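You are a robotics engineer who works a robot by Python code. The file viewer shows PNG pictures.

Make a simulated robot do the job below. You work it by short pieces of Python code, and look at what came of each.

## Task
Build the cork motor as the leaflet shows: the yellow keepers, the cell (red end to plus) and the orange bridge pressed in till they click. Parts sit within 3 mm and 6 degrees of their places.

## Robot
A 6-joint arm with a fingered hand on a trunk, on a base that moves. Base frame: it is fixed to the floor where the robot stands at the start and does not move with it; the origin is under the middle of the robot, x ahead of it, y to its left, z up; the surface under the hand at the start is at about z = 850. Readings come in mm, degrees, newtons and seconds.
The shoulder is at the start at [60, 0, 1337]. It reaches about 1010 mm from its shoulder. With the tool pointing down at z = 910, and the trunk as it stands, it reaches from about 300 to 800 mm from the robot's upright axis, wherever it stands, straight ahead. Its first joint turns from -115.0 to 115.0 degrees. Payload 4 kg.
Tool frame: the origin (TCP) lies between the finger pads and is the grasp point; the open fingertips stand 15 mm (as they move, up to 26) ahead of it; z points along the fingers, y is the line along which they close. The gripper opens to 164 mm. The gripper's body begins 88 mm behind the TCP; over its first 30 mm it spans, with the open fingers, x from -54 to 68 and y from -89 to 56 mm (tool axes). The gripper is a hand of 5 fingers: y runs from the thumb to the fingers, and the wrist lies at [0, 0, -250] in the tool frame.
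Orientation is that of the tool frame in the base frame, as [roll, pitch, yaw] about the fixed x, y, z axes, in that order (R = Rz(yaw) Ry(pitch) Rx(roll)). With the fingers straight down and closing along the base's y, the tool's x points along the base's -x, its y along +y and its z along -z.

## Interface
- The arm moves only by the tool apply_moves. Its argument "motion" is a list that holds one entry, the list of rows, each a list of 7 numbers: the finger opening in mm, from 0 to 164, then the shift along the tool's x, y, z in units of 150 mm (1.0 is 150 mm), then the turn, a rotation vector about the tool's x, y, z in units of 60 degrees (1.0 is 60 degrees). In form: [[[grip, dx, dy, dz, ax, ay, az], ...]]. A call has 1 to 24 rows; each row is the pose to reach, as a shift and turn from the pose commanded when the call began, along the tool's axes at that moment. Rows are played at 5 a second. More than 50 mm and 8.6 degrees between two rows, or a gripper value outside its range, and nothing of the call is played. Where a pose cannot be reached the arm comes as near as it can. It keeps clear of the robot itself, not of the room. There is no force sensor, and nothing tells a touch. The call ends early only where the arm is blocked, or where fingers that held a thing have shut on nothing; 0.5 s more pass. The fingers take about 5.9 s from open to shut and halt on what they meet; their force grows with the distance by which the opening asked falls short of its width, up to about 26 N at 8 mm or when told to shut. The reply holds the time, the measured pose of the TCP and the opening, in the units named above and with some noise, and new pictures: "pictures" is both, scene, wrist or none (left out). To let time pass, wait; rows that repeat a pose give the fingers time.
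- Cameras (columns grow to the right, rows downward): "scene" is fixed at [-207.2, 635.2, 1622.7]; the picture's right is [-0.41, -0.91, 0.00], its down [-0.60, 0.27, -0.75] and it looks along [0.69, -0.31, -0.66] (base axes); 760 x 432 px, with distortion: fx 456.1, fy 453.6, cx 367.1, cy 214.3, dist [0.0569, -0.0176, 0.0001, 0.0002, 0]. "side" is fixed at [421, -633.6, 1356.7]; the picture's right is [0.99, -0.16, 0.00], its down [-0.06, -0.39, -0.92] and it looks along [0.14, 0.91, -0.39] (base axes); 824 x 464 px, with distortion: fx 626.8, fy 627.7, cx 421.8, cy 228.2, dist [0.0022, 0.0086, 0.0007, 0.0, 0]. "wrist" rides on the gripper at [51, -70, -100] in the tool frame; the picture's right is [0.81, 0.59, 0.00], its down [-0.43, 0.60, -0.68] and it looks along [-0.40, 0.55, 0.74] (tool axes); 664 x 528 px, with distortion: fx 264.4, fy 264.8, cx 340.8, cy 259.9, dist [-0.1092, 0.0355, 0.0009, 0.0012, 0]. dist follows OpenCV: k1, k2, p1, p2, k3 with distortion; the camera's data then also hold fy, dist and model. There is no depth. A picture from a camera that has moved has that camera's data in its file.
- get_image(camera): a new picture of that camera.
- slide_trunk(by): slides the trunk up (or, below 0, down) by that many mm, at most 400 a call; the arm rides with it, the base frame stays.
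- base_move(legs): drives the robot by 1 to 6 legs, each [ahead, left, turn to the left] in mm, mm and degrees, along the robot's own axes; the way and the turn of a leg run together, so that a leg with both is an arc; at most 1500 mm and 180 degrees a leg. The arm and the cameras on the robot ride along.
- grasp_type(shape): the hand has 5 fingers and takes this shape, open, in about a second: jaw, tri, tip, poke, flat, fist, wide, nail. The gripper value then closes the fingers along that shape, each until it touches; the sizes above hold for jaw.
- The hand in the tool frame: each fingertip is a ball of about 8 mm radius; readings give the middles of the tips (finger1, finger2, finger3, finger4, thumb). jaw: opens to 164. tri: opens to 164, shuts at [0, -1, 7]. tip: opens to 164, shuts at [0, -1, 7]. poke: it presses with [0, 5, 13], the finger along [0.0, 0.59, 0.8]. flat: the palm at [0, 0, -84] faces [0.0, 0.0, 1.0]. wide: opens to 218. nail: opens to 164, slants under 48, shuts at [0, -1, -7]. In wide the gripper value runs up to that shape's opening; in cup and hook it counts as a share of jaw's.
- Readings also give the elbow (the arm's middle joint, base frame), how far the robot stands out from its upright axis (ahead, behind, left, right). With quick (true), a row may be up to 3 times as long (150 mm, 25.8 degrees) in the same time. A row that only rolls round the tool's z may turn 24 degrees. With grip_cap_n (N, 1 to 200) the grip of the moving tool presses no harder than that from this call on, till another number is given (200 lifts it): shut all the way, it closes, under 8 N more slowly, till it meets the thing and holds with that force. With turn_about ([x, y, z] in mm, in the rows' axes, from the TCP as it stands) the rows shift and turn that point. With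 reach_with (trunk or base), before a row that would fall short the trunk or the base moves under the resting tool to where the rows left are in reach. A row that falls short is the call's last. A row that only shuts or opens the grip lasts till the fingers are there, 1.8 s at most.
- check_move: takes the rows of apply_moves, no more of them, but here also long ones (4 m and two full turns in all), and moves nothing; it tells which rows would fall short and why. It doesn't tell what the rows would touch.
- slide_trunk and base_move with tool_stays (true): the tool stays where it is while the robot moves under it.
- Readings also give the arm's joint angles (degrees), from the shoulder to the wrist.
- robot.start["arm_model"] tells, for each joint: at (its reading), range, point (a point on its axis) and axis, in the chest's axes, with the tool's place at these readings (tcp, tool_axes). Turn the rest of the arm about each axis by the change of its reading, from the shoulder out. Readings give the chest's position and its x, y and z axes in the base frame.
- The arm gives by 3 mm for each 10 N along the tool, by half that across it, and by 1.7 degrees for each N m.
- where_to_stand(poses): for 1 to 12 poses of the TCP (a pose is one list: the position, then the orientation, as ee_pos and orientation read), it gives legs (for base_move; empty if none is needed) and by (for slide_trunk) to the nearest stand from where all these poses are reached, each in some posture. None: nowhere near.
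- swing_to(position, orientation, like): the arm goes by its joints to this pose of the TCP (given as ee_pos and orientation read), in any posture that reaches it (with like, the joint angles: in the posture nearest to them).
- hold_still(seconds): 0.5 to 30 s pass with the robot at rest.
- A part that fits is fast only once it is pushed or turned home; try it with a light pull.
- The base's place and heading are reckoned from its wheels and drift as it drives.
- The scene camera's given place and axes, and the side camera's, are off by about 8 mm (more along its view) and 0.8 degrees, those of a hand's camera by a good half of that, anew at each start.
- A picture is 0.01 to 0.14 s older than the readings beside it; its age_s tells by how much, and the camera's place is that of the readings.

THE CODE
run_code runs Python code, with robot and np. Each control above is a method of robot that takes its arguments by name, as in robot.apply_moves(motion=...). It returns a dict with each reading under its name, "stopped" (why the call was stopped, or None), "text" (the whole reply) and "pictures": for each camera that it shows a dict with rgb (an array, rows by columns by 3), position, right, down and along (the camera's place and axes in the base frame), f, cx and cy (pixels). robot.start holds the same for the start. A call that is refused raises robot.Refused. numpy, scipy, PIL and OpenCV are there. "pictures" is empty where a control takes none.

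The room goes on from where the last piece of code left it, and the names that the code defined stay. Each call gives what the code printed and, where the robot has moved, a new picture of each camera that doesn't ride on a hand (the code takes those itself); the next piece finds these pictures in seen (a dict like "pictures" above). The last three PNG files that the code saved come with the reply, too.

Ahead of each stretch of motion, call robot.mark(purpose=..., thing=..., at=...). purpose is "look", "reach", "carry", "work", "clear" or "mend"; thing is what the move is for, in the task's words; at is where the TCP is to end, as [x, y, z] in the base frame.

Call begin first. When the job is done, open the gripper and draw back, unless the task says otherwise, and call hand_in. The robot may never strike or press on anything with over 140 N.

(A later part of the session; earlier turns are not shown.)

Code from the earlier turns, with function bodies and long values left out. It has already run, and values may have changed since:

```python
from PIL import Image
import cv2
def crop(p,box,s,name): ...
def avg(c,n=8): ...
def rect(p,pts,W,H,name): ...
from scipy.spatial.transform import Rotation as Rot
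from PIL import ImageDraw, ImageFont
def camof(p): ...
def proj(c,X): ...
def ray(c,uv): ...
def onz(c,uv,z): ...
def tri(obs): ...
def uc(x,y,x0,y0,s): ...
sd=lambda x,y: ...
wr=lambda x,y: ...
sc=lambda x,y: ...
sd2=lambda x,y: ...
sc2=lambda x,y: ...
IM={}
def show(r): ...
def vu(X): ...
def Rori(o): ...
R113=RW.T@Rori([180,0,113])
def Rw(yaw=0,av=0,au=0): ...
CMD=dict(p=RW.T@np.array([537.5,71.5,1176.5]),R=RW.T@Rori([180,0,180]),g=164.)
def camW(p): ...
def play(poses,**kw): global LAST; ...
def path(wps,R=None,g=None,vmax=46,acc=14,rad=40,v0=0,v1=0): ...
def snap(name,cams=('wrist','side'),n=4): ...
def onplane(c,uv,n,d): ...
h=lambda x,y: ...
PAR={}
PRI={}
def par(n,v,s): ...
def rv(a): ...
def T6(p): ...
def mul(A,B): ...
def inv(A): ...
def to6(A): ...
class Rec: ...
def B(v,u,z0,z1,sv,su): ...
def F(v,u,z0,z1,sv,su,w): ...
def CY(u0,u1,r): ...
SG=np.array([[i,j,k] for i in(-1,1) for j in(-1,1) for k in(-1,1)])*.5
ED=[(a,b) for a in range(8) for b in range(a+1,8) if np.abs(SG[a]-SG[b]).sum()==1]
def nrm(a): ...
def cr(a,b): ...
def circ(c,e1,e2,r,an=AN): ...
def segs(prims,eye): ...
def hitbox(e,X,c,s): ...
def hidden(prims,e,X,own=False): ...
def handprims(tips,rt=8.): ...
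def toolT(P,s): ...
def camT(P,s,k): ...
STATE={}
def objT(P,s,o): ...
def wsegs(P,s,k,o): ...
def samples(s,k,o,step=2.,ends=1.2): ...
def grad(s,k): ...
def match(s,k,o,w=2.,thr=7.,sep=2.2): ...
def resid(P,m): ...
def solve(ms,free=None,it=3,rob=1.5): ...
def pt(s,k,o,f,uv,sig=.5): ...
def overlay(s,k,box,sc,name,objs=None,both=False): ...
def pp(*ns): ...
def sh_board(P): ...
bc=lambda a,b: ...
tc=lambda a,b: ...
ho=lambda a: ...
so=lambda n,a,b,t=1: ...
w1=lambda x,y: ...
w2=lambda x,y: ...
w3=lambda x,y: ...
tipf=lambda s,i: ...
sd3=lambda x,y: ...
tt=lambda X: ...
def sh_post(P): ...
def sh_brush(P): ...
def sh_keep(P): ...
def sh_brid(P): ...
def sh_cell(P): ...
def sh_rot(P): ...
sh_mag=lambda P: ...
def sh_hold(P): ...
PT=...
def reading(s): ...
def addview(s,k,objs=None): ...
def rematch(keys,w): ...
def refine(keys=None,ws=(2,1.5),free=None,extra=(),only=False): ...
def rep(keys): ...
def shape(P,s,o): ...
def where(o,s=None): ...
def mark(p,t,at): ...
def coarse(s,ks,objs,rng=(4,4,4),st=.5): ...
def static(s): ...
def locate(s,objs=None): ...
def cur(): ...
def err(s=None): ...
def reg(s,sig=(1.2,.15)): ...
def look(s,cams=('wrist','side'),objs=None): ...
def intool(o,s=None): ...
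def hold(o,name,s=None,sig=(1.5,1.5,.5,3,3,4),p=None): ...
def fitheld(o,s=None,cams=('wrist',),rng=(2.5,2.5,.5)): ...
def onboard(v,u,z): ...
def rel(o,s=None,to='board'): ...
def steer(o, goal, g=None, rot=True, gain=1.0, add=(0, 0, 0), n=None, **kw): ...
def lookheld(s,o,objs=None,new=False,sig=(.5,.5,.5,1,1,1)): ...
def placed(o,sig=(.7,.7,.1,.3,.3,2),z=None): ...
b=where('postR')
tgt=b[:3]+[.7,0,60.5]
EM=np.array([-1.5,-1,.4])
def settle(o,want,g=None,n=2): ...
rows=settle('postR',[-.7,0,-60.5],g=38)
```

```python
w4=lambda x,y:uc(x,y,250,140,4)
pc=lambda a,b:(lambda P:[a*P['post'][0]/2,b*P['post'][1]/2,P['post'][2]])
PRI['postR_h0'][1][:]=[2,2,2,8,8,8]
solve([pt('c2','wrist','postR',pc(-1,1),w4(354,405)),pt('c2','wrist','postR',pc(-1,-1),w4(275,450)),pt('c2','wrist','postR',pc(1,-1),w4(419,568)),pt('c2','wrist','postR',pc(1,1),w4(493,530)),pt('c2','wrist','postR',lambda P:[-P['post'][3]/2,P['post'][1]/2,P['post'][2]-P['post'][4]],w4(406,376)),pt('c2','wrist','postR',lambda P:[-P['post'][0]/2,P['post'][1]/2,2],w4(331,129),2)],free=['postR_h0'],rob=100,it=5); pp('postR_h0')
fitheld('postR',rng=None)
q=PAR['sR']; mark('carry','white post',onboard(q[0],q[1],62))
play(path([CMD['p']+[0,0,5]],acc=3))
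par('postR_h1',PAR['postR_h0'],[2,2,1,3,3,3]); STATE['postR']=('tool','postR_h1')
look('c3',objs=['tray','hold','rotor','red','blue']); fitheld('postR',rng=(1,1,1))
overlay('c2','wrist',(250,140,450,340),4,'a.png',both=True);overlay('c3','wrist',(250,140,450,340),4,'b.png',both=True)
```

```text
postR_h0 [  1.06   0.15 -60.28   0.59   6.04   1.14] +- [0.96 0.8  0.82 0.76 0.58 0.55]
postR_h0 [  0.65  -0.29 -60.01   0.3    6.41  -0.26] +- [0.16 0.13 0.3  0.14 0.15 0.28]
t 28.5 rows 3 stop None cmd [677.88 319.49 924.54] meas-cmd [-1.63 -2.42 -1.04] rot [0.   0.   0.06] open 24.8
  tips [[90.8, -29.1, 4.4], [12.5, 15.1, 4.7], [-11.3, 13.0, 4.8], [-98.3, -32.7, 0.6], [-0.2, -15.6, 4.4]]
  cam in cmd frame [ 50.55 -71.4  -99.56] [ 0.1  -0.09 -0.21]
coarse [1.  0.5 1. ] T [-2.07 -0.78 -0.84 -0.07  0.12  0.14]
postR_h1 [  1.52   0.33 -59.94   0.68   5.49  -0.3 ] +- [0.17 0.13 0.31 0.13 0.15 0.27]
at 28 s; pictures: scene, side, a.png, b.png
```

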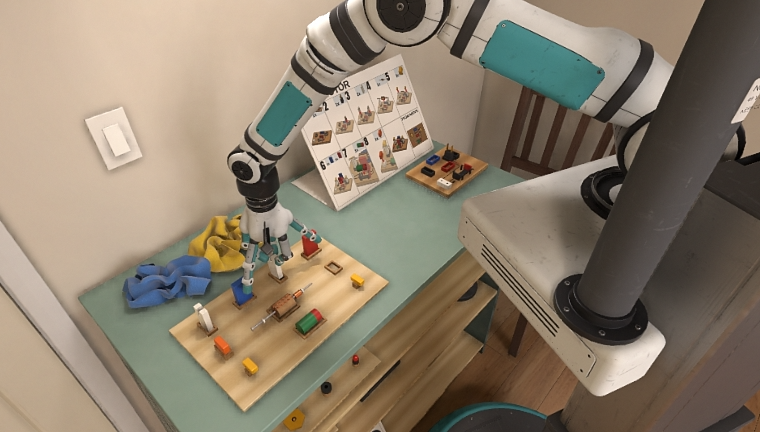

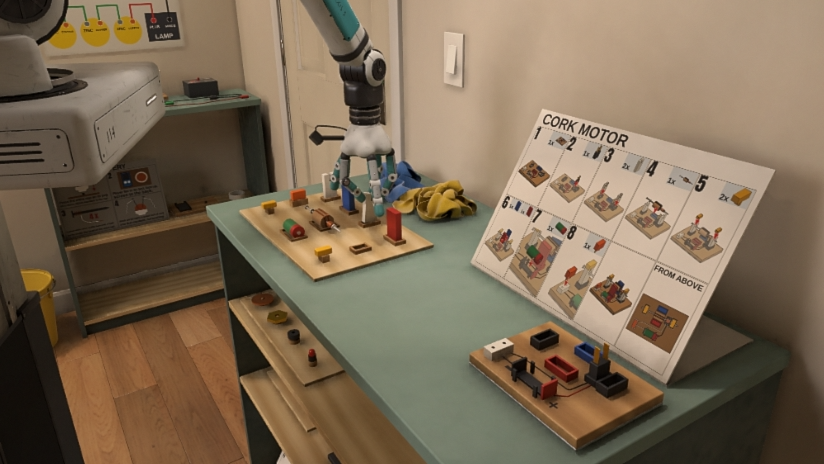

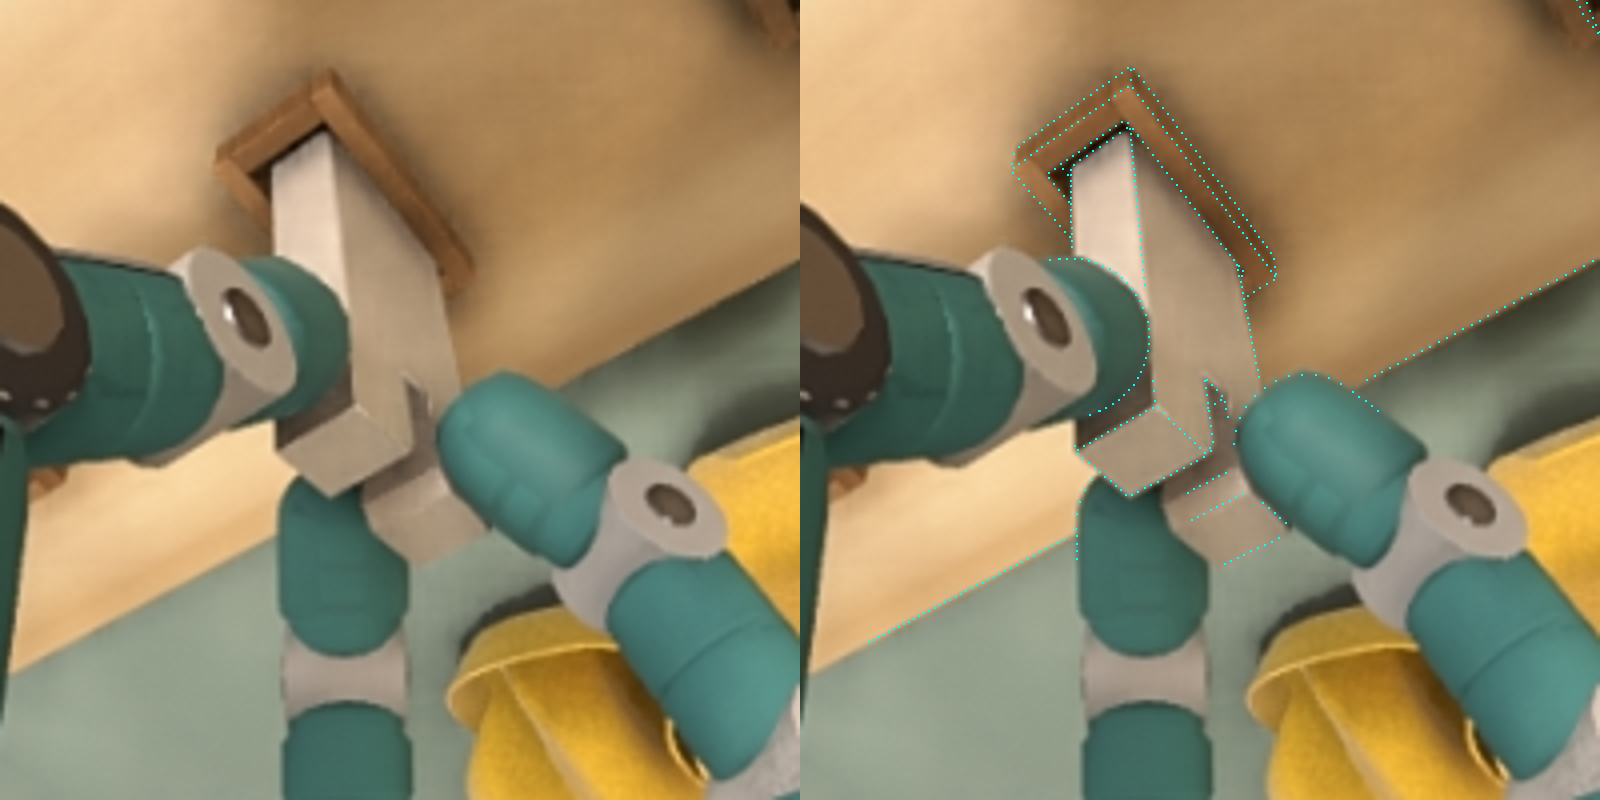

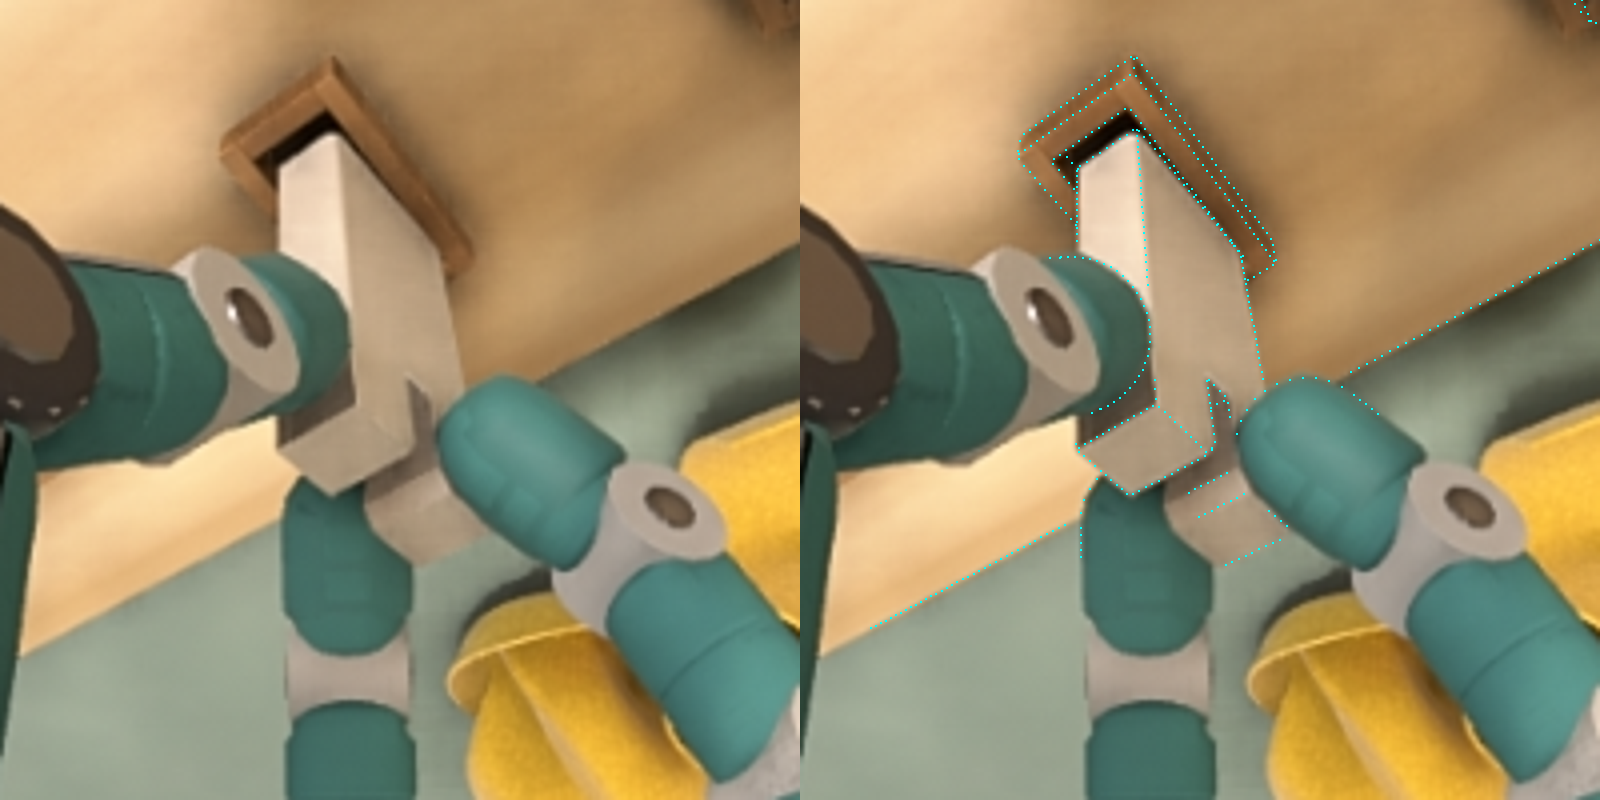

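```python
def toolfor(o,goal):
    Tg=mul(T6(PAR[STATE['board'][1]]),T6(np.array(goal,float))); R,t=mul(Tg,inv(T6(PAR[STATE[o][1]]))); return t,R@R113
EB=np.array([-2.2,.6,.8])
q=PAR['sR']; t,R=toolfor('postR',[q[0],q[1],20,0,0,0]); t=t-EB; print(t)
play(path([[*CMD['p'][:2],1005],[*t[:2],1005],t],R=R,rad=25))
lookheld('d1','postR',new=True,sig=(2,2,1,3,3,3))
refine([('d1','wrist'),('d1','side')],ws=(1.5,1.2),extra=PT); pp('sR','sL','wall','post',STATE['postR'][1],STATE['brushb'][1]); print(rel('postR'))
overlay('d1','wrist',(250,110,450,340),4,'a.png',both=True); overlay('d1','side',(570,300,660,410),9,'b.png',both=True)
```

```text
[ 666.81 -334.53  945.88]
t 33.7 rows 20 stop None cmd [ 666.81 -334.53  945.88] meas-cmd [-3.01 -0.91  1.02] rot [-0.16  0.45  0.17] open 25.4
  tips [[88.5, -29.1, 4.8], [11.0, 13.7, 4.8], [-11.3, 13.0, 4.8], [-98.3, -32.7, 0.6], [-0.2, -15.6, 4.4]]
  cam in cmd frame [  49.73  -72.27 -100.61] [ 0.4  -0.15 -0.08]
Traceback (most recent call last):
  File "code23", line 15, in lookheld
    look(s,objs=objs); fitheld(o,cams=('wrist','side'),rng=(2,2,1) if new else None) if new else (addview(s,'side',[o]),VIEWS[(s,'wrist')].append(o),refine([(s,'wrist'),(s,'side')],ws=(1.5,1.2),free=['T_'+s,'F_'+s],only=True))
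    ~~~~^^^^^^^^^^^^^
  File "code18", line 8, in look
    snap(s,cams); reg(s); locate(s,objs)
                          ~~~~~~^^^^^^^^
  File "code17", line 16, in locate
    objs=objs or static(s); d=coarse(s,['wrist'],objs); PAR['T_'+s][:3]-=d
                              ~~~~~~^^^^^^^^^^^^^^^^^^
  File "code17", line 7, in coarse
    I,Fr,uv,n=samples(s,k,o)
              ~~~~~~~^^^^^^^
ValueError: operands could not be broadcast together with shapes (276,3) (67,3)
at 34 s; pictures: scene, side
```

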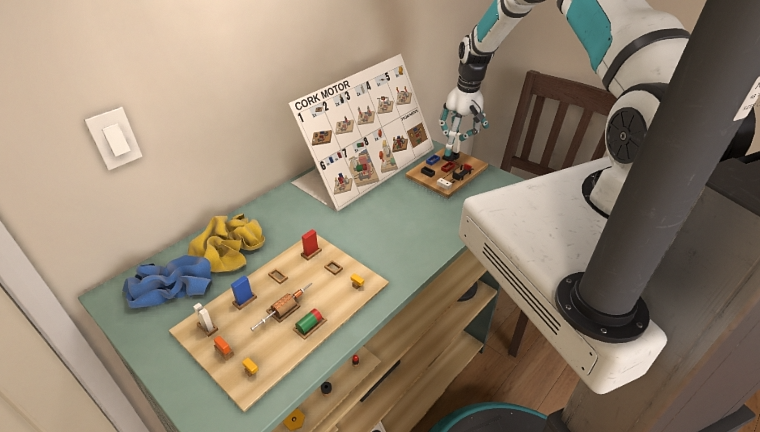

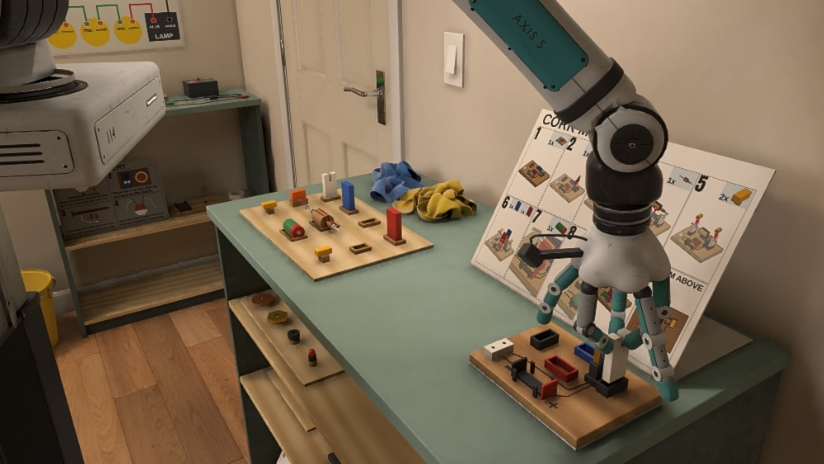

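```python
EB=SG[[e[1] for e in ED]]; ERRB=np.array([-2.2,.6,.8])
locate('d1',['board','brushb']); fitheld('postR',cams=('wrist','side'),rng=(2,2,1))
refine([('d1','wrist'),('d1','side')],ws=(1.5,1.2),extra=PT); pp('sR','sL','wall','post',STATE['postR'][1],STATE['brushb'][1]); print(rel('postR'),err())
def overlay(s,k,box,sc,name,objs=None,both=False,gam=1.):
    box=tuple(int(x) for x in box)
    im=Image.fromarray((255*(IM[s][k]['rgbf']/255)**gam).astype(np.uint8)).crop(box); im=im.resize((int(im.width*sc),int(im.height*sc)),Image.BICUBIC); raw=im.copy(); dr=ImageDraw.Draw(im)
    for o in objs or list(IM[s]['state'])+['hand']:
        for x,y in (samples(s,k,o,step=7/sc,ends=0)[2]-box[:2]+.5)*sc: dr.rectangle([x-.8,y-.8,x+.2,y+.2],fill=(0,255,255))
    if both:
        z=Image.new('RGB',(im.width*2,im.height)); z.paste(raw,(0,0)); z.paste(im,(im.width,0)); im=z
    im.save(name)
overlay('d1','wrist',(280,110,410,300),5,'a.png',both=True,gam=.65); overlay('d1','side',(575,320,645,405),9,'b.png',both=True,gam=.65)
```

```text
coarse [2.  0.5 0. ] T [-2.88 -0.73  0.74 -0.14  0.41  0.11]
postR_d1 [  1.9   -0.1  -59.87   0.37   4.95  -0.9 ] +- [0.1  0.09 0.12 0.11 0.11 0.28]
sR [ 25.5  -59.97  36.52  18.56  13.74] +- [0.07 0.07 0.09 0.08 0.08]
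sL [25.61 60.03 36.69 18.38 13.36] +- [0.1  0.08 0.16 0.09 0.12]
wall [2.87] +- [0.02]
post [29.68 11.65 61.9   4.96 15.63  1.96] +- [0.09 0.04 0.11 0.06 0.11 0.04]
postR_d1 [  1.86  -0.09 -59.81   0.34   4.93  -0.7 ] +- [0.16 0.13 0.2  0.12 0.14 0.29]
brushb_Pb4 [ 25.02 -38.52  -0.03   0.1   -0.37  -0.24] +- [0.14 0.12 0.08 0.16 0.17 0.23]
[ 24.72 -61.81  19.96  -0.44  -0.18  -0.3 ] [-2.93 -0.84  0.65 -0.12  0.36  0.11]
at 34 s; pictures: a.png, b.png
```

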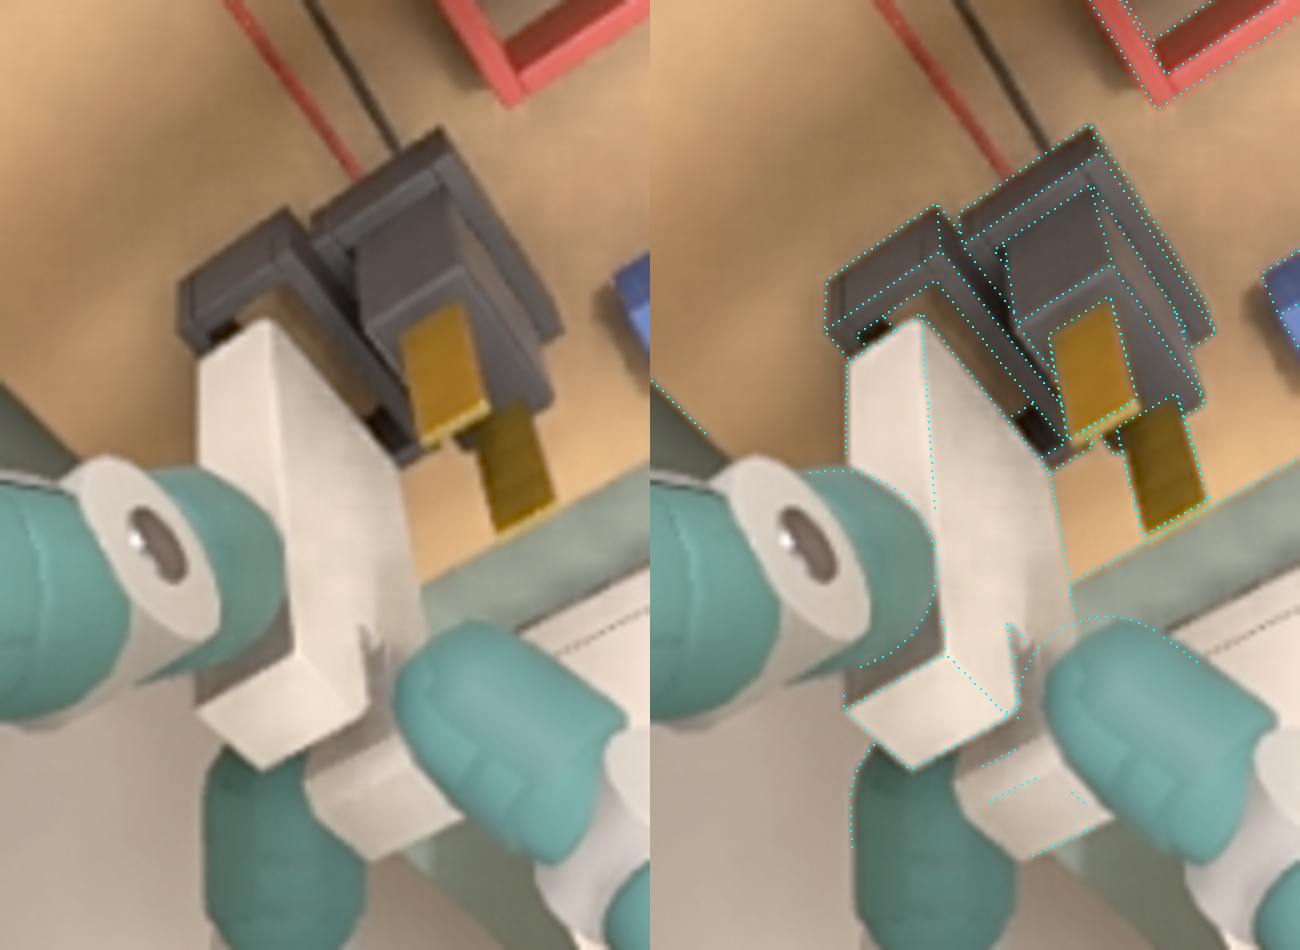

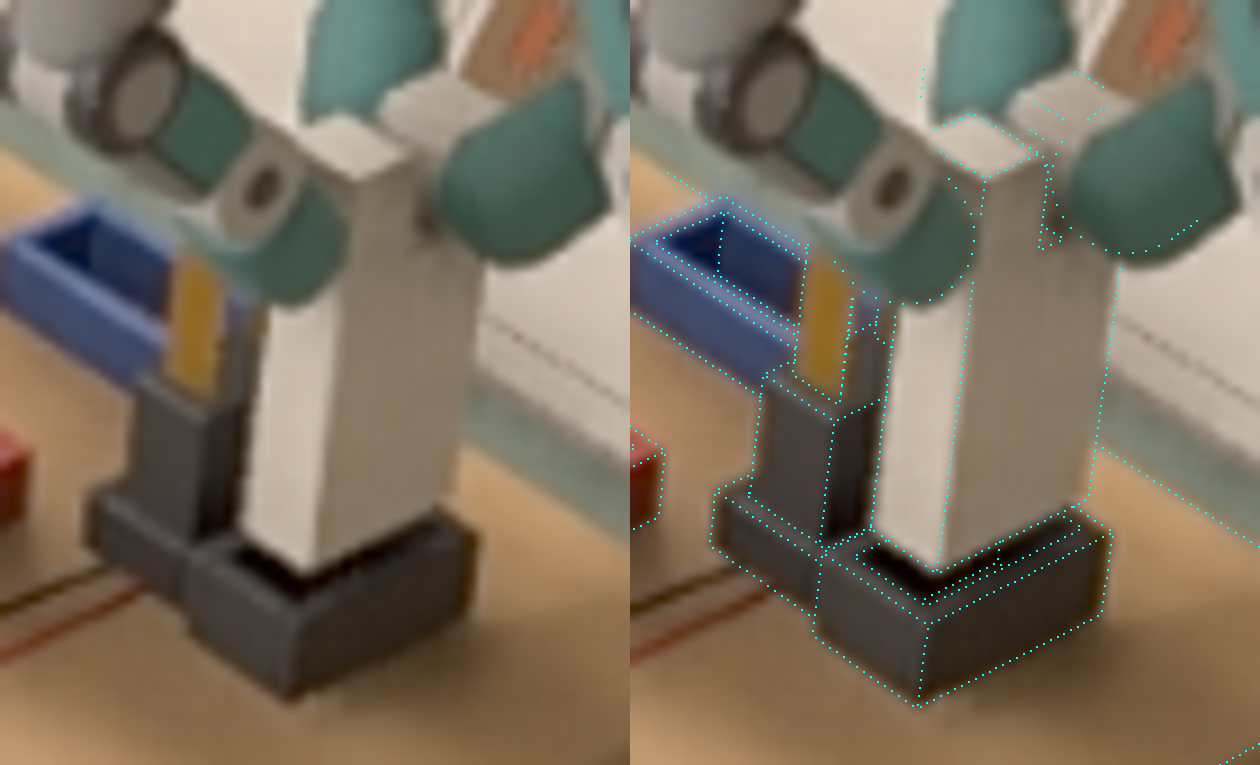

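```python
steer('postR',[25.55,-60,15.3,0,0,0],rot=False,n=3)
lookheld('d2','postR')
```

```text
step [ 0.8   1.83 -4.66]
t 34.6 rows 3 stop None cmd [ 667.61 -332.7   941.22] meas-cmd [-0.94 -0.58  0.18] rot [-0.16  0.45  0.17] open 25.4
  tips [[88.5, -29.1, 4.8], [11.0, 13.7, 4.8], [-11.3, 13.0, 4.8], [-98.3, -32.7, 0.6], [-0.2, -15.6, 4.4]]
  cam in cmd frame [  50.9   -69.84 -102.26] [ 0.39 -0.08 -0.13]
coarse [ 0.5 -0.5 -0.5] T [-1.64  0.09  0.61 -0.11  0.36  0.1 ]
ON BOARD [ 26.86 -59.09  15.22  -0.41  -0.17  -0.3 ] err [-1.62  0.06  0.58 -0.09  0.37  0.1 ]
('d2', 'wrist', 'board') 742 0.13; ('d2', 'wrist', 'brushb') 149 0.31; ('d2', 'wrist', 'hand') 52 0.32; ('d2', 'wrist', 'postR') 129 0.18; ('d2', 'side', 'postR') 57 0.24;
at 35 s; pictures: scene, side
```

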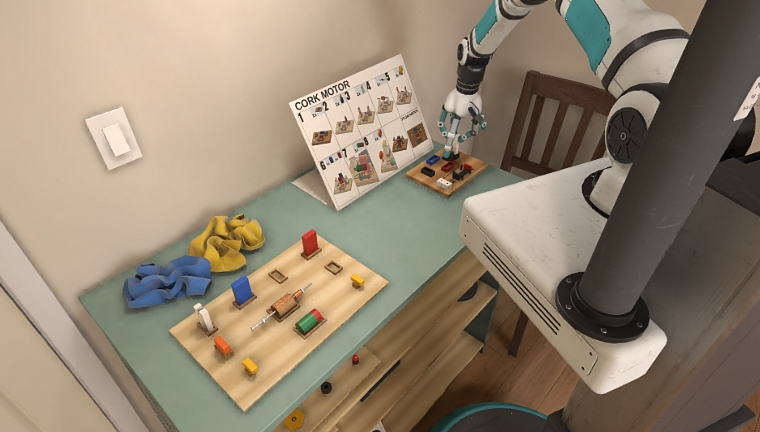

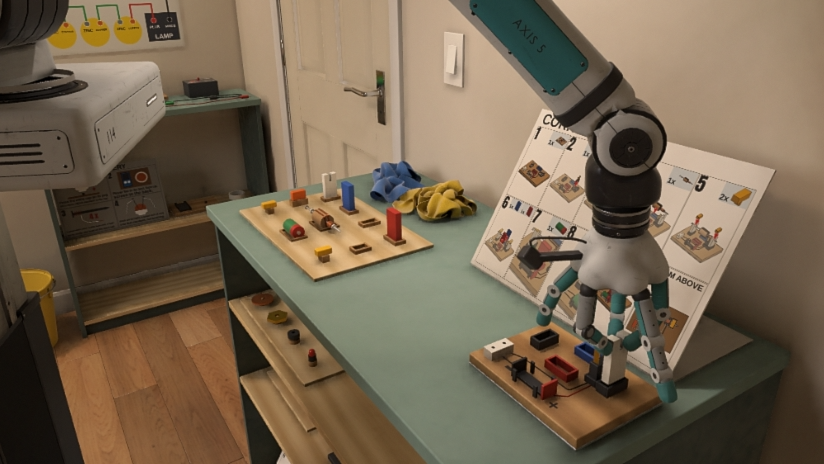

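```python
steer('postR',[25.55,-60,11.3,0,0,0],rot=False,n=2,gain=.72)
lookheld('d3','postR',new=True)
overlay('d3','wrist',(280,110,410,300),5,'a.png',both=True,gam=.65)
```

```text
step [-0.94 -0.67 -3.92]
t 35.3 rows 2 stop None cmd [ 666.67 -333.37  937.3 ] meas-cmd [-1.58 -1.85 -0.2 ] rot [-0.16  0.45  0.17] open 25.3
  tips [[88.5, -29.1, 4.8], [11.0, 13.7, 4.8], [-11.3, 13.0, 4.8], [-98.3, -32.7, 0.6], [0.4, -16.2, 4.7]]
  cam in cmd frame [  49.61  -70.52 -101.23] [ 0.42 -0.07 -0.18]
coarse [ 0.5  0.  -0.5] T [-1.53 -0.76  0.67 -0.06  0.34  0.09]
postR_d3 [  1.98   0.09 -59.89   0.61   4.81  -0.96] +- [0.1  0.08 0.12 0.11 0.12 0.26]
ON BOARD [ 26.15 -60.35  11.34  -0.09  -0.32  -0.56] err [-1.52 -0.76  0.69 -0.06  0.35  0.09]
('d3', 'wrist', 'brushb') 150 0.30; ('d3', 'wrist', 'postR') 129 0.18; ('d3', 'wrist', 'board') 745 0.16; ('d3', 'wrist', 'hand') 53 0.25; ('d3', 'side', 'postR') 49 0.19;
at 35 s; pictures: scene, side, a.png
```

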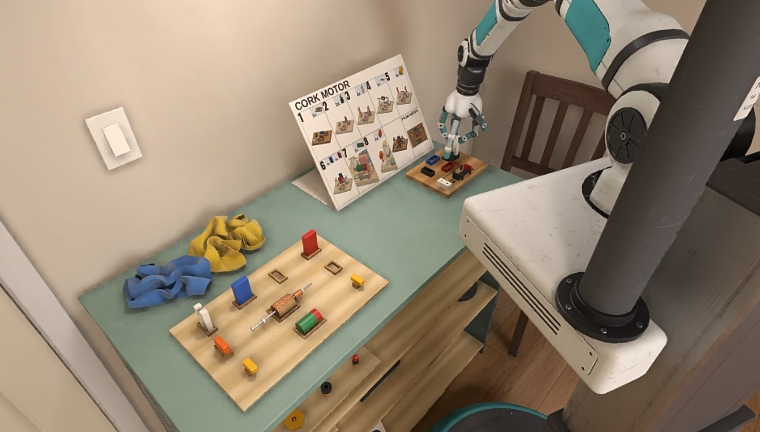

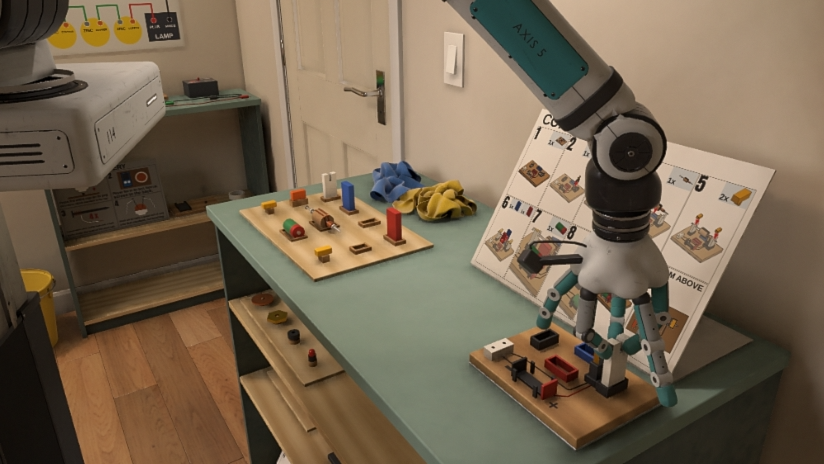

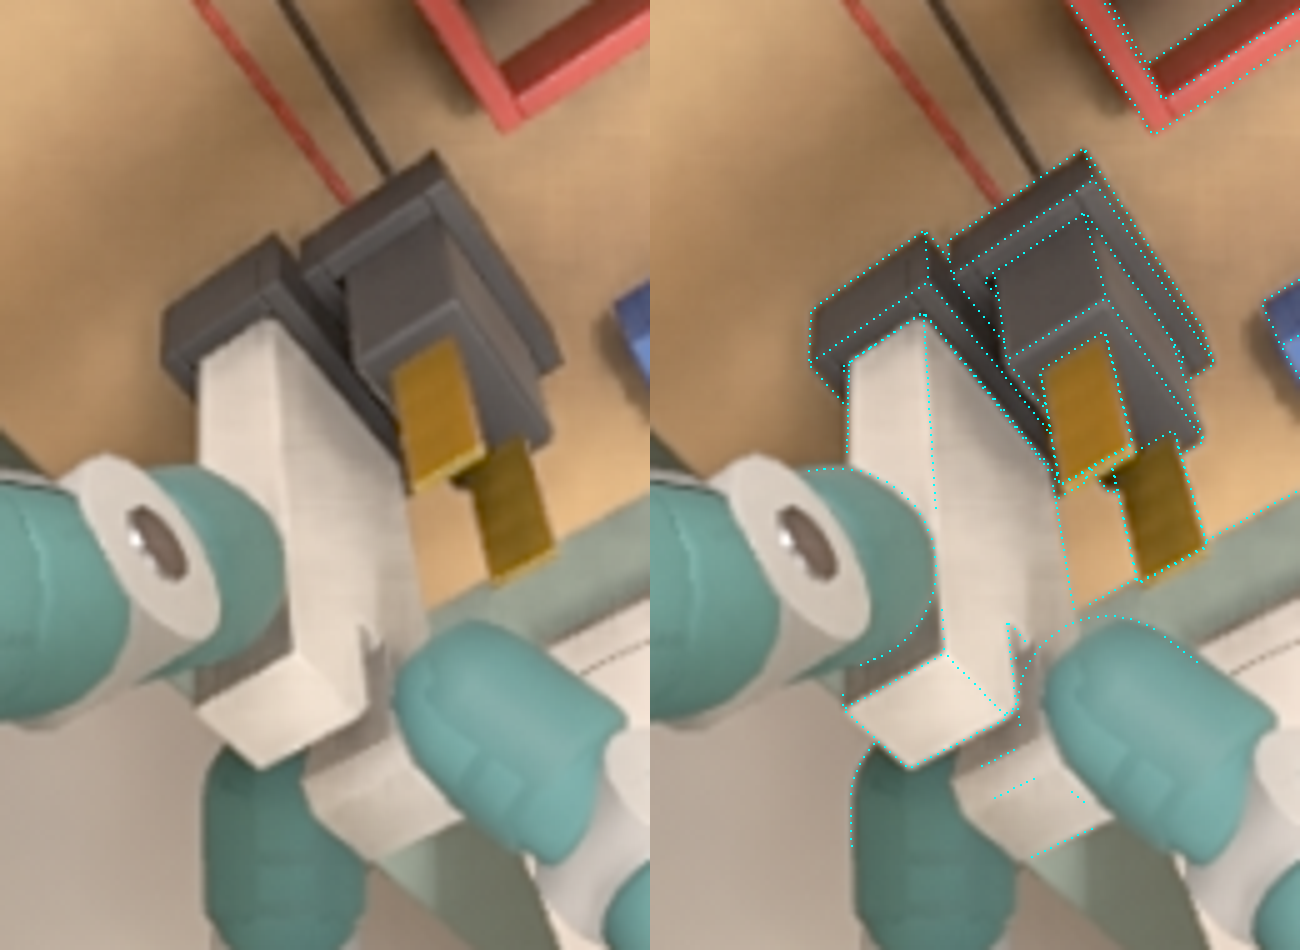

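```python
steer('postR',[25.55,-60,2.3,0,0,0],rot=False,n=3,gain=.5)
lookheld('d4','postR',new=True)
overlay('d4','wrist',(280,130,410,320),5,'a.png',both=True,gam=.65)
```

```text
step [-0.3   0.17 -9.04]
t 36.3 rows 3 stop None cmd [ 666.37 -333.19  928.25] meas-cmd [-1.16 -1.75 -0.25] rot [-0.06  0.45  0.17] open 25.2
  tips [[88.5, -29.1, 4.8], [11.0, 13.7, 4.8], [-11.3, 13.0, 4.8], [-98.3, -32.7, 0.6], [0.4, -16.2, 4.7]]
  cam in cmd frame [  49.62  -69.21 -100.54] [ 0.45 -0.07 -0.  ]
coarse [0. 1. 0.] T [-1.35 -1.5   0.49 -0.07  0.36  0.09]
postR_d4 [  2.47   0.57 -59.95   0.99   4.21  -1.26] +- [0.16 0.13 0.12 0.15 0.17 0.27]
ON BOARD [ 26.49 -60.46   2.09   0.29  -0.9   -0.84] err [-1.36 -1.5   0.5  -0.07  0.36  0.09]
('d4', 'wrist', 'brushb') 154 0.31; ('d4', 'wrist', 'postR') 93 0.21; ('d4', 'wrist', 'board') 775 0.16; ('d4', 'wrist', 'hand') 51 0.24; ('d4', 'side', 'postR') 38 0.12;
at 36 s; pictures: scene, side, a.png
```

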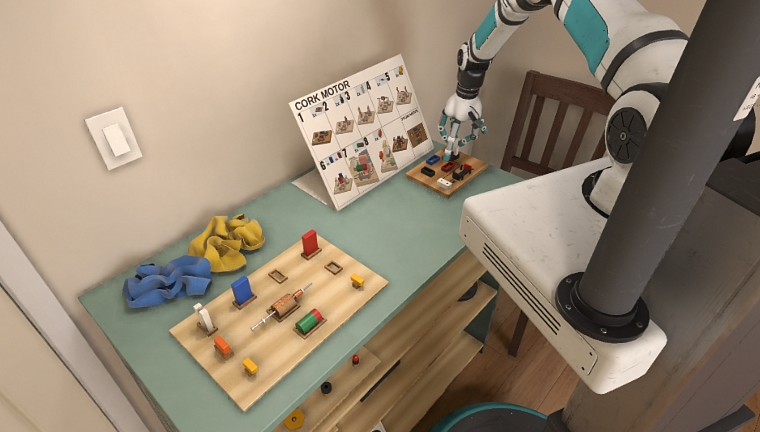

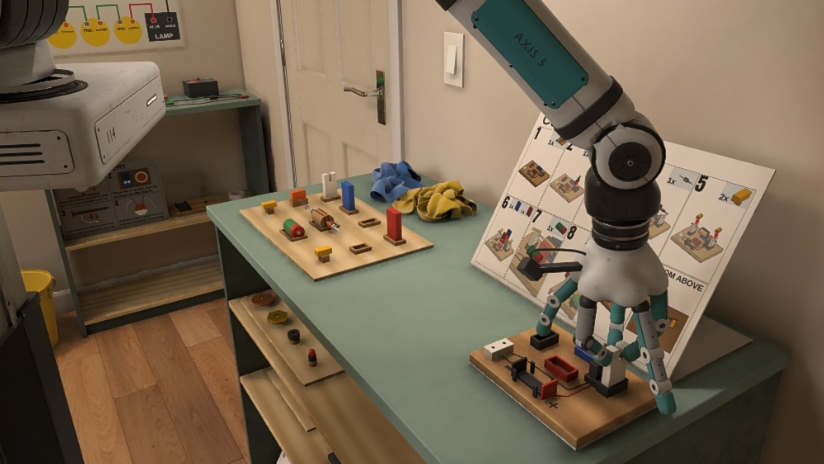

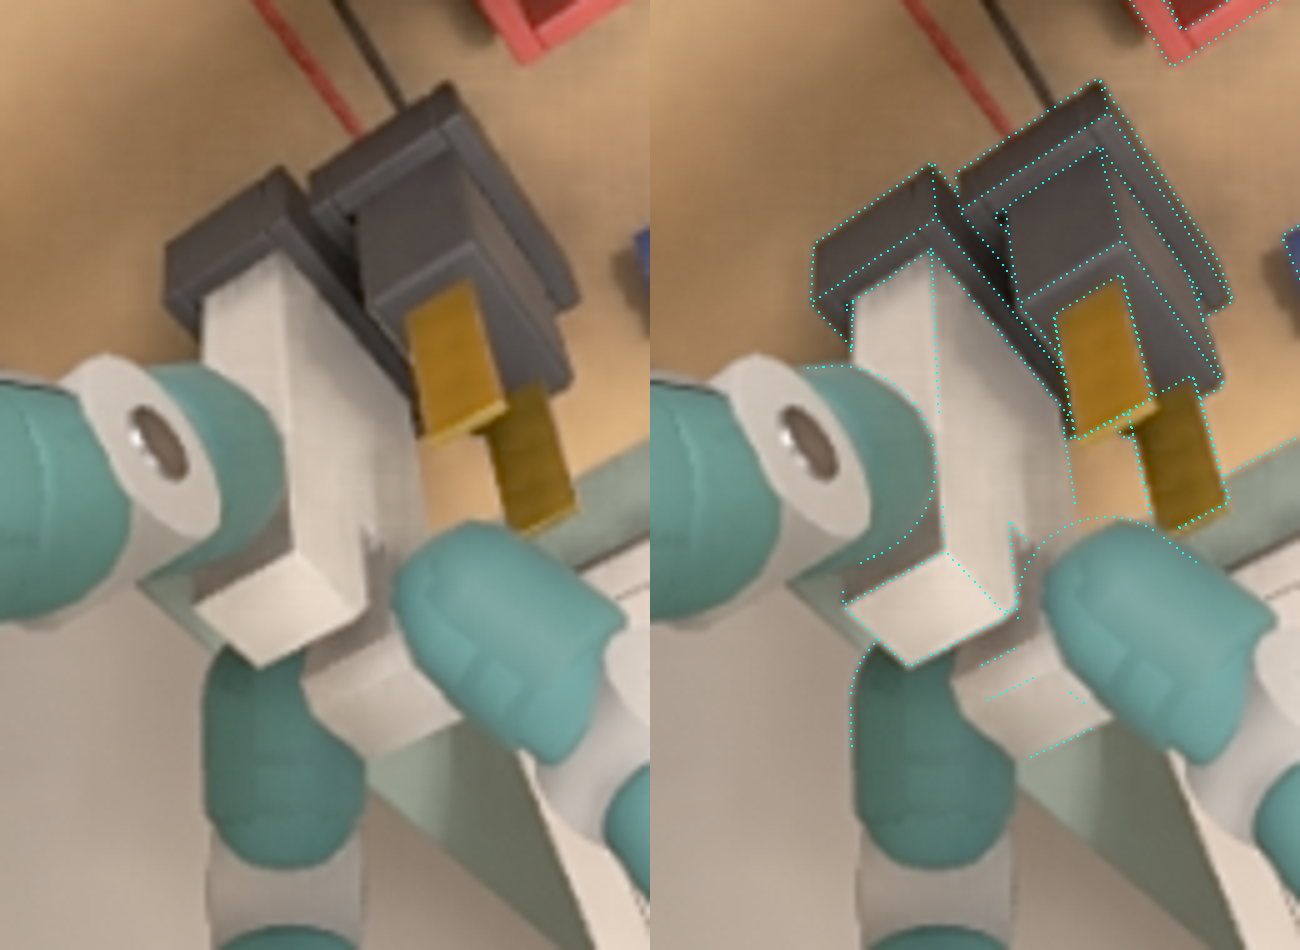

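```python
placed('postR',z=0)
mark('clear','white post',[*CMD['p'][:2],975])
b=where('postL'); tgt=b[:3]+rv([0,0,b[5]])@[-5.5,0,60]; print(b); ERRT=np.array([-1.6,-1,-.8])
rows=path([[*CMD['p'][:2],978],[*(tgt-ERRT)[:2],978],tgt-ERRT+[0,0,6]],R=Rw(1.6),g=50,rad=22)
play([(CMD['p'],CMD['R'],42)])
mark('reach','white post',tgt)
play(rows)
look('e1',('wrist','side','scene'),objs=['tray','hold','postL','rotor','blue','kL','bridge'])
addview('e1','side',['board','brushb','postR','hand']); refine([('e1','wrist'),('e1','side')],ws=(3,2,1.5,1.2),extra=PT)
pp('post','rot','brid',STATE['brushb'][1],STATE['postR'][1]); print(intool('postL'),err())
overlay('e1','wrist',(150,0,560,340),3.6,'a.png'); overlay('e1','side',(560,320,650,410),8,'b.png',both=True)
```

```text
[670.98 497.35 856.97  -0.01  -0.05   0.86]
t 38.0 rows 1 stop None cmd [ 666.37 -333.19  928.25] meas-cmd [-1.24 -1.94  0.15] rot [-0.26  0.45 -0.03] open 43.2
  tips [[110.2, -36.0, -7.5], [17.3, 22.9, 6.5], [-17.0, 23.8, 5.8], [-111.9, -35.9, -10.1], [-0.9, -29.7, 6.2]]
t 43.6 rows 23 stop None cmd [667.08 498.26 923.77] meas-cmd [-4.32 -0.56  0.23] rot [0.1 0.1 0.2] open 50.6
  tips [[112.8, -37.2, -11.5], [20.6, 27.2, 6.8], [-18.1, 26.8, 6.3], [-113.7, -36.9, -11.4], [0.2, -32.4, 5.9]]
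  cam in cmd frame [  50.    -73.19 -100.93] [-0.    0.03 -0.21]
coarse [ 2.5 -0.5  0.5] T [-3.5  -0.36 -0.39  0.07  0.35  0.16]
post [29.63 11.65 61.87  4.93 15.69  1.97] +- [0.06 0.03 0.09 0.04 0.07 0.02]
rot [ 14.9   42.13   1.23   5.91 -30.99 -50.48   4.94  51.55   2.69 -82.79  81.07] +- [0.02 0.11 0.03 0.02 0.06 0.07 0.02 0.31 0.62 0.09 2.  ]
brid [31.   12.27 18.99  1.6  10.  ] +- [0.12 0.1  0.34 1.   3.  ]
brushb_Pb4 [ 25.16 -38.46  -0.07   0.15  -0.37   0.04] +- [0.09 0.08 0.08 0.1  0.12 0.12]
postR_Pd4 [ 25.71 -59.73  -0.01  -0.    -0.11  -0.62] +- [0.31 0.28 0.1  0.24 0.24 0.55]
[  7.69  -0.7  -66.25  -0.06  -0.34  -0.69] [-3.76 -0.34 -0.34  0.06  0.26  0.19]
at 44 s; pictures: scene, side, a.png, b.png
```

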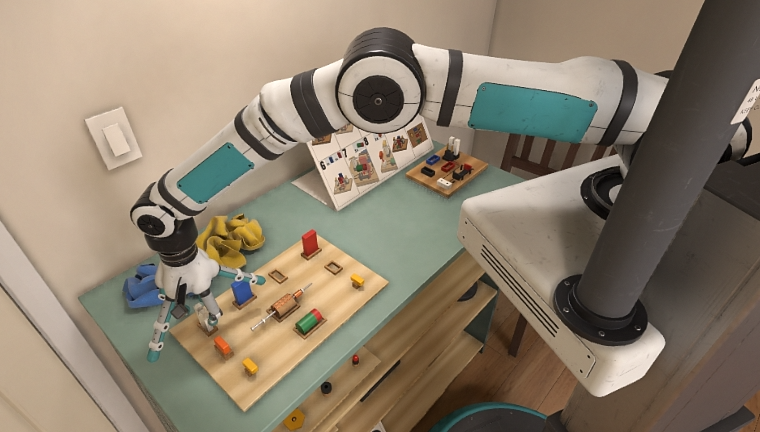

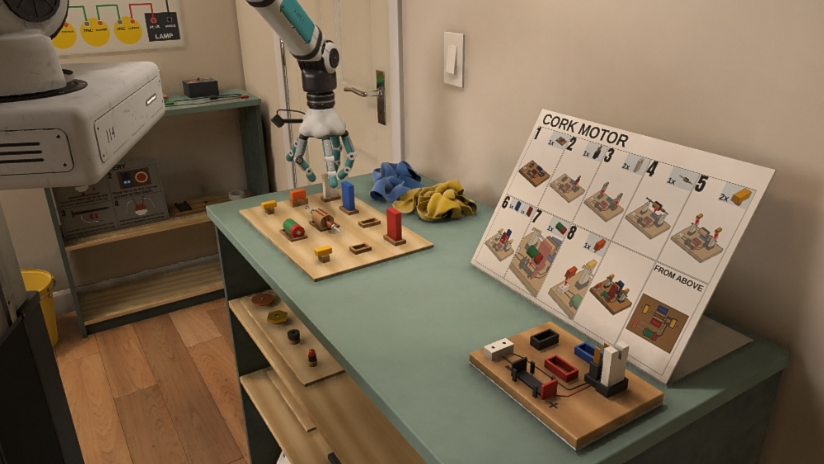

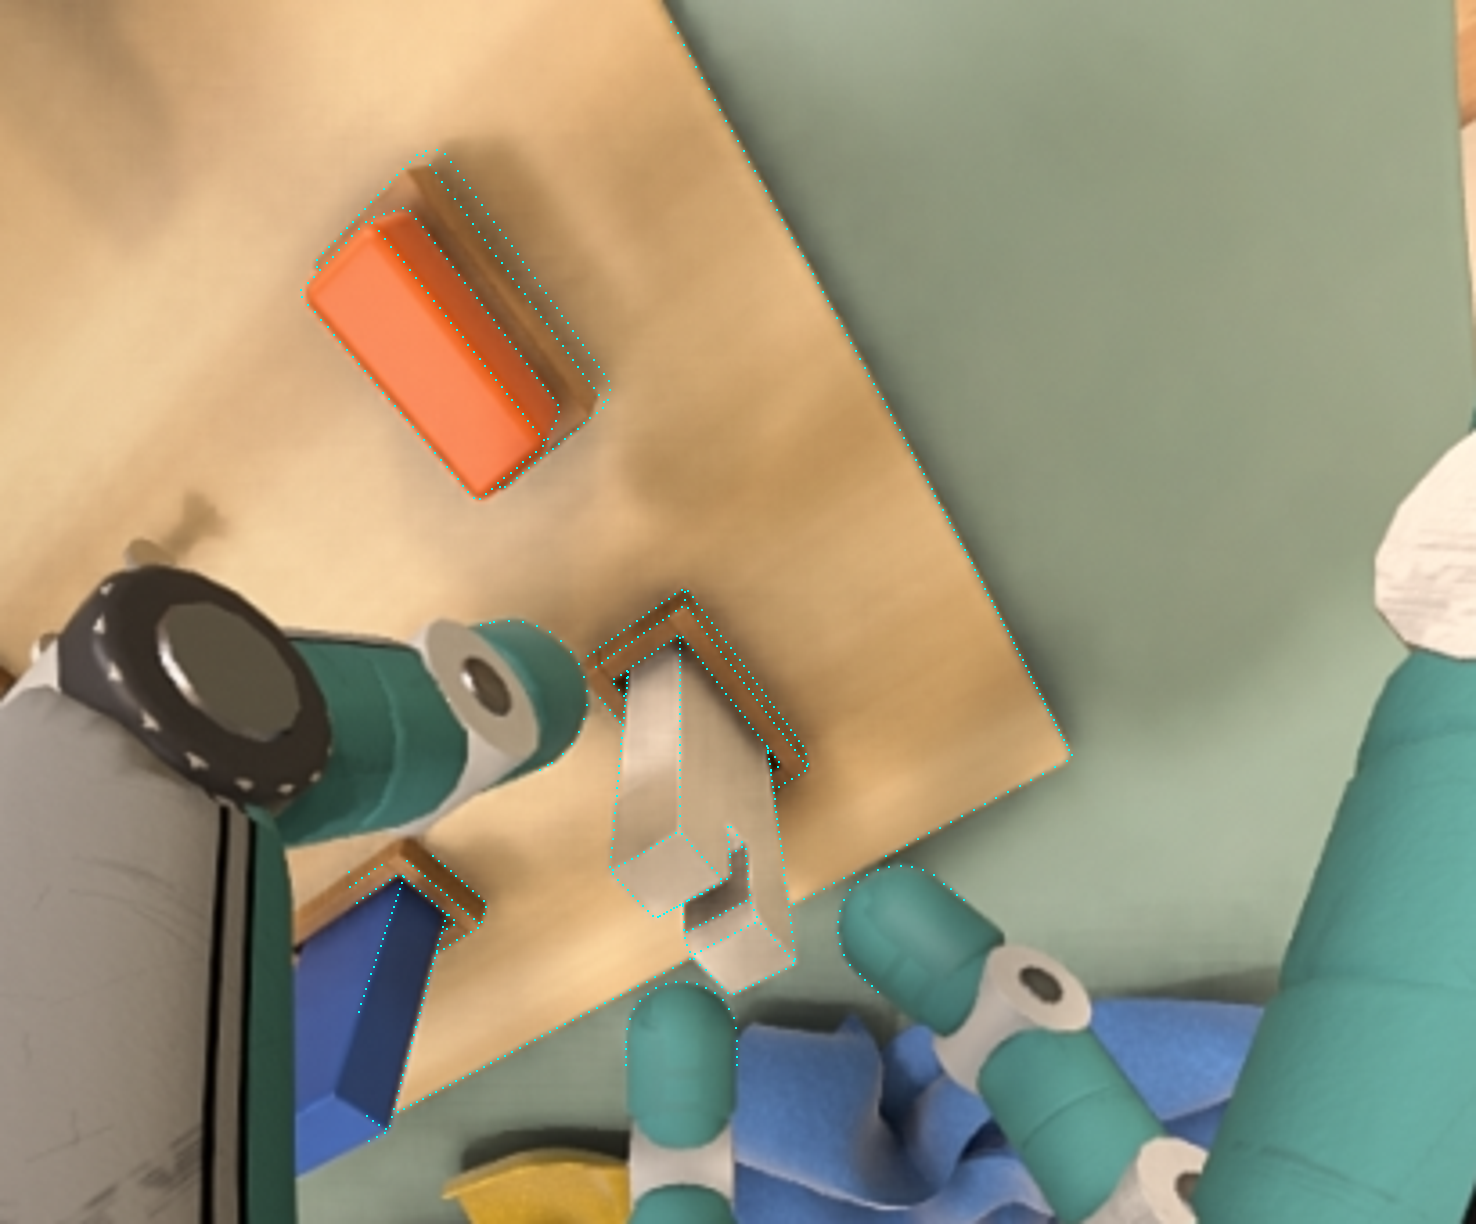

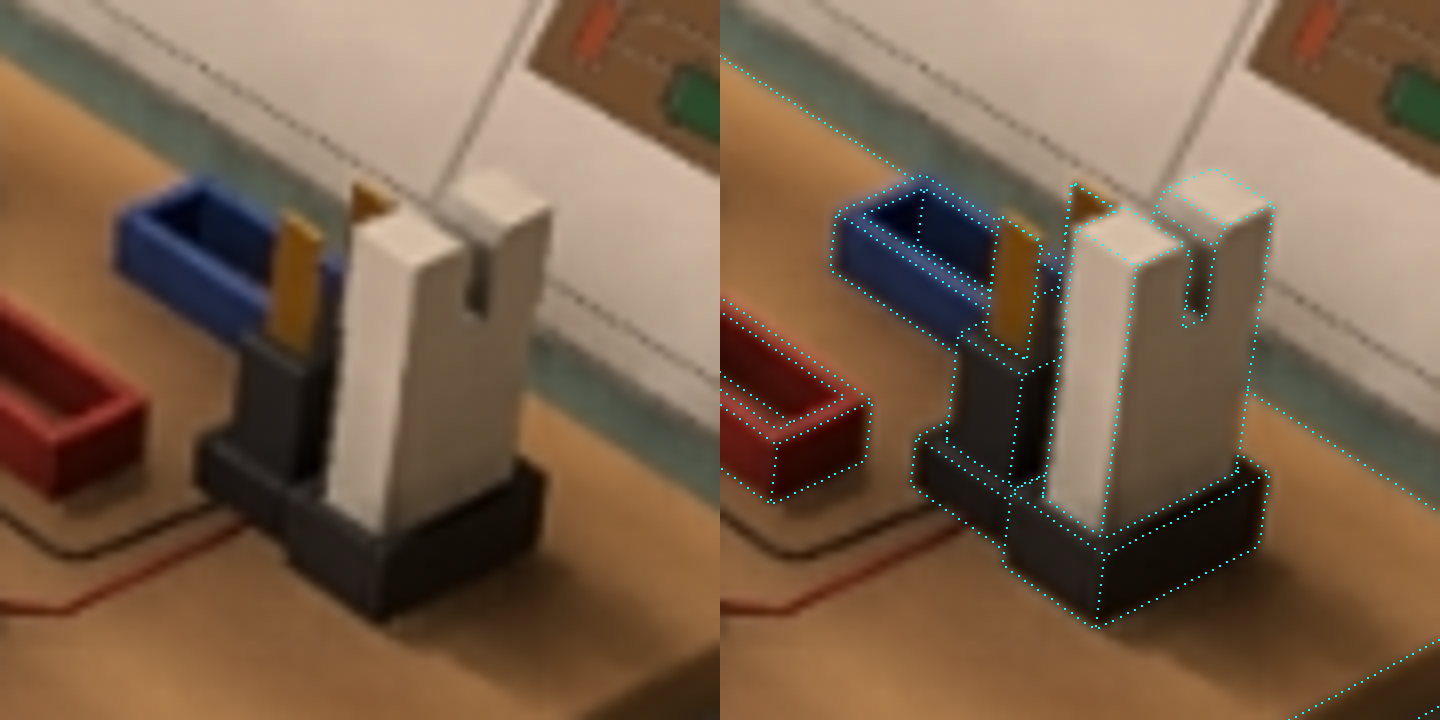

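```python
rows=settle('postL',[5.8,-.1,-60],g=44)
play(rows+[(rows[-1][0],rows[-1][1],0)],grip_cap_n=12)
look('e2',objs=['tray','hold','bridge','blue'])
hold('postL','postL_h0',sig=(1.5,1.5,1,5,5,4)); print(PAR['postL_h0'])
def search6(o,s=None,cams=('wrist',),sig=(1.5,1.5,1,4,4,4),N=4000,piv=(0,0,0)):
    s=s or cur(); n=IM[s]['state'][o][1]; rng=np.random.default_rng(0); sig=np.array(sig,float); piv=np.array(piv,float)
    for it,bl in enumerate([2,1.5,1,.7]):
        D=rng.normal(size=(N,6))*sig*.45**it; D[0]=0; S=np.zeros(N); Rs=Rot.from_rotvec(np.radians(D[:,3:])).as_matrix(); R,t=objT(PAR,s,o)
        for k in cams:
            im=cv2.GaussianBlur(IM[s][k]['rgbf'],(0,0),bl); gx=cv2.Sobel(im,cv2.CV_64F,1,0)/8; gy=cv2.Sobel(im,cv2.CV_64F,0,1)/8
            I,Fr,uv,nn=samples(s,k,o)
            if not len(I): continue
            c,a,b=wsegs(PAR,s,k,o); X=(a[I]+(b[I]-a[I])*Fr[:,None]-t)@R-piv
            Y=(np.einsum('nij,mj->nmi',Rs,X)+piv+D[:,None,:3])@R.T+t
            Q=proj(c,Y.reshape(-1,3)).reshape(N,-1,2).astype(np.float32)
            G=cv2.remap(gx,Q[...,0],Q[...,1],cv2.INTER_LINEAR)*nn[None,:,0,None]+cv2.remap(gy,Q[...,0],Q[...,1],cv2.INTER_LINEAR)*nn[None,:,1,None]
            S+=np.sqrt(np.linalg.norm(G,axis=2)).sum(1)
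        j=S.argmax(); PAR[n][:]=to6(mul(T6(PAR[n]),(Rs[j],piv+D[j,:3]-Rs[j]@piv)))
    print('search',PAR[n])
search6('postL'); fitheld('postL',rng=None)
overlay('e2','wrist',(250,140,450,340),4,'a.png',both=True)
```

```text
t 46.2 rows 3 stop None cmd [668.96 497.73 917.51] meas-cmd [-3.02 -1.48 -0.71] rot [0.1 0.1 0.2] open 22.1
  tips [[102.2, -33.0, -3.4], [12.7, 11.0, 4.5], [-10.9, 10.8, 4.9], [-105.7, -34.1, -3.2], [0.4, -11.1, 1.9]]
  cam in cmd frame [ 51.57 -73.83 -99.89] [ 0.05  0.   -0.26]
coarse [2.5 0.  0.5] T [-3.79 -0.74 -0.02  0.06  0.21  0.2 ]
[  5.79   0.29 -60.33  -0.06  -0.28  -0.7 ]
search [  5.67  -1.81 -59.89  -0.37   7.5    0.48]
postL_h0 [  5.05  -1.3  -58.22  -0.71   6.85   0.48] +- [0.17 0.13 0.25 0.12 0.14 0.24]
at 46 s; pictures: scene, side, a.png
```

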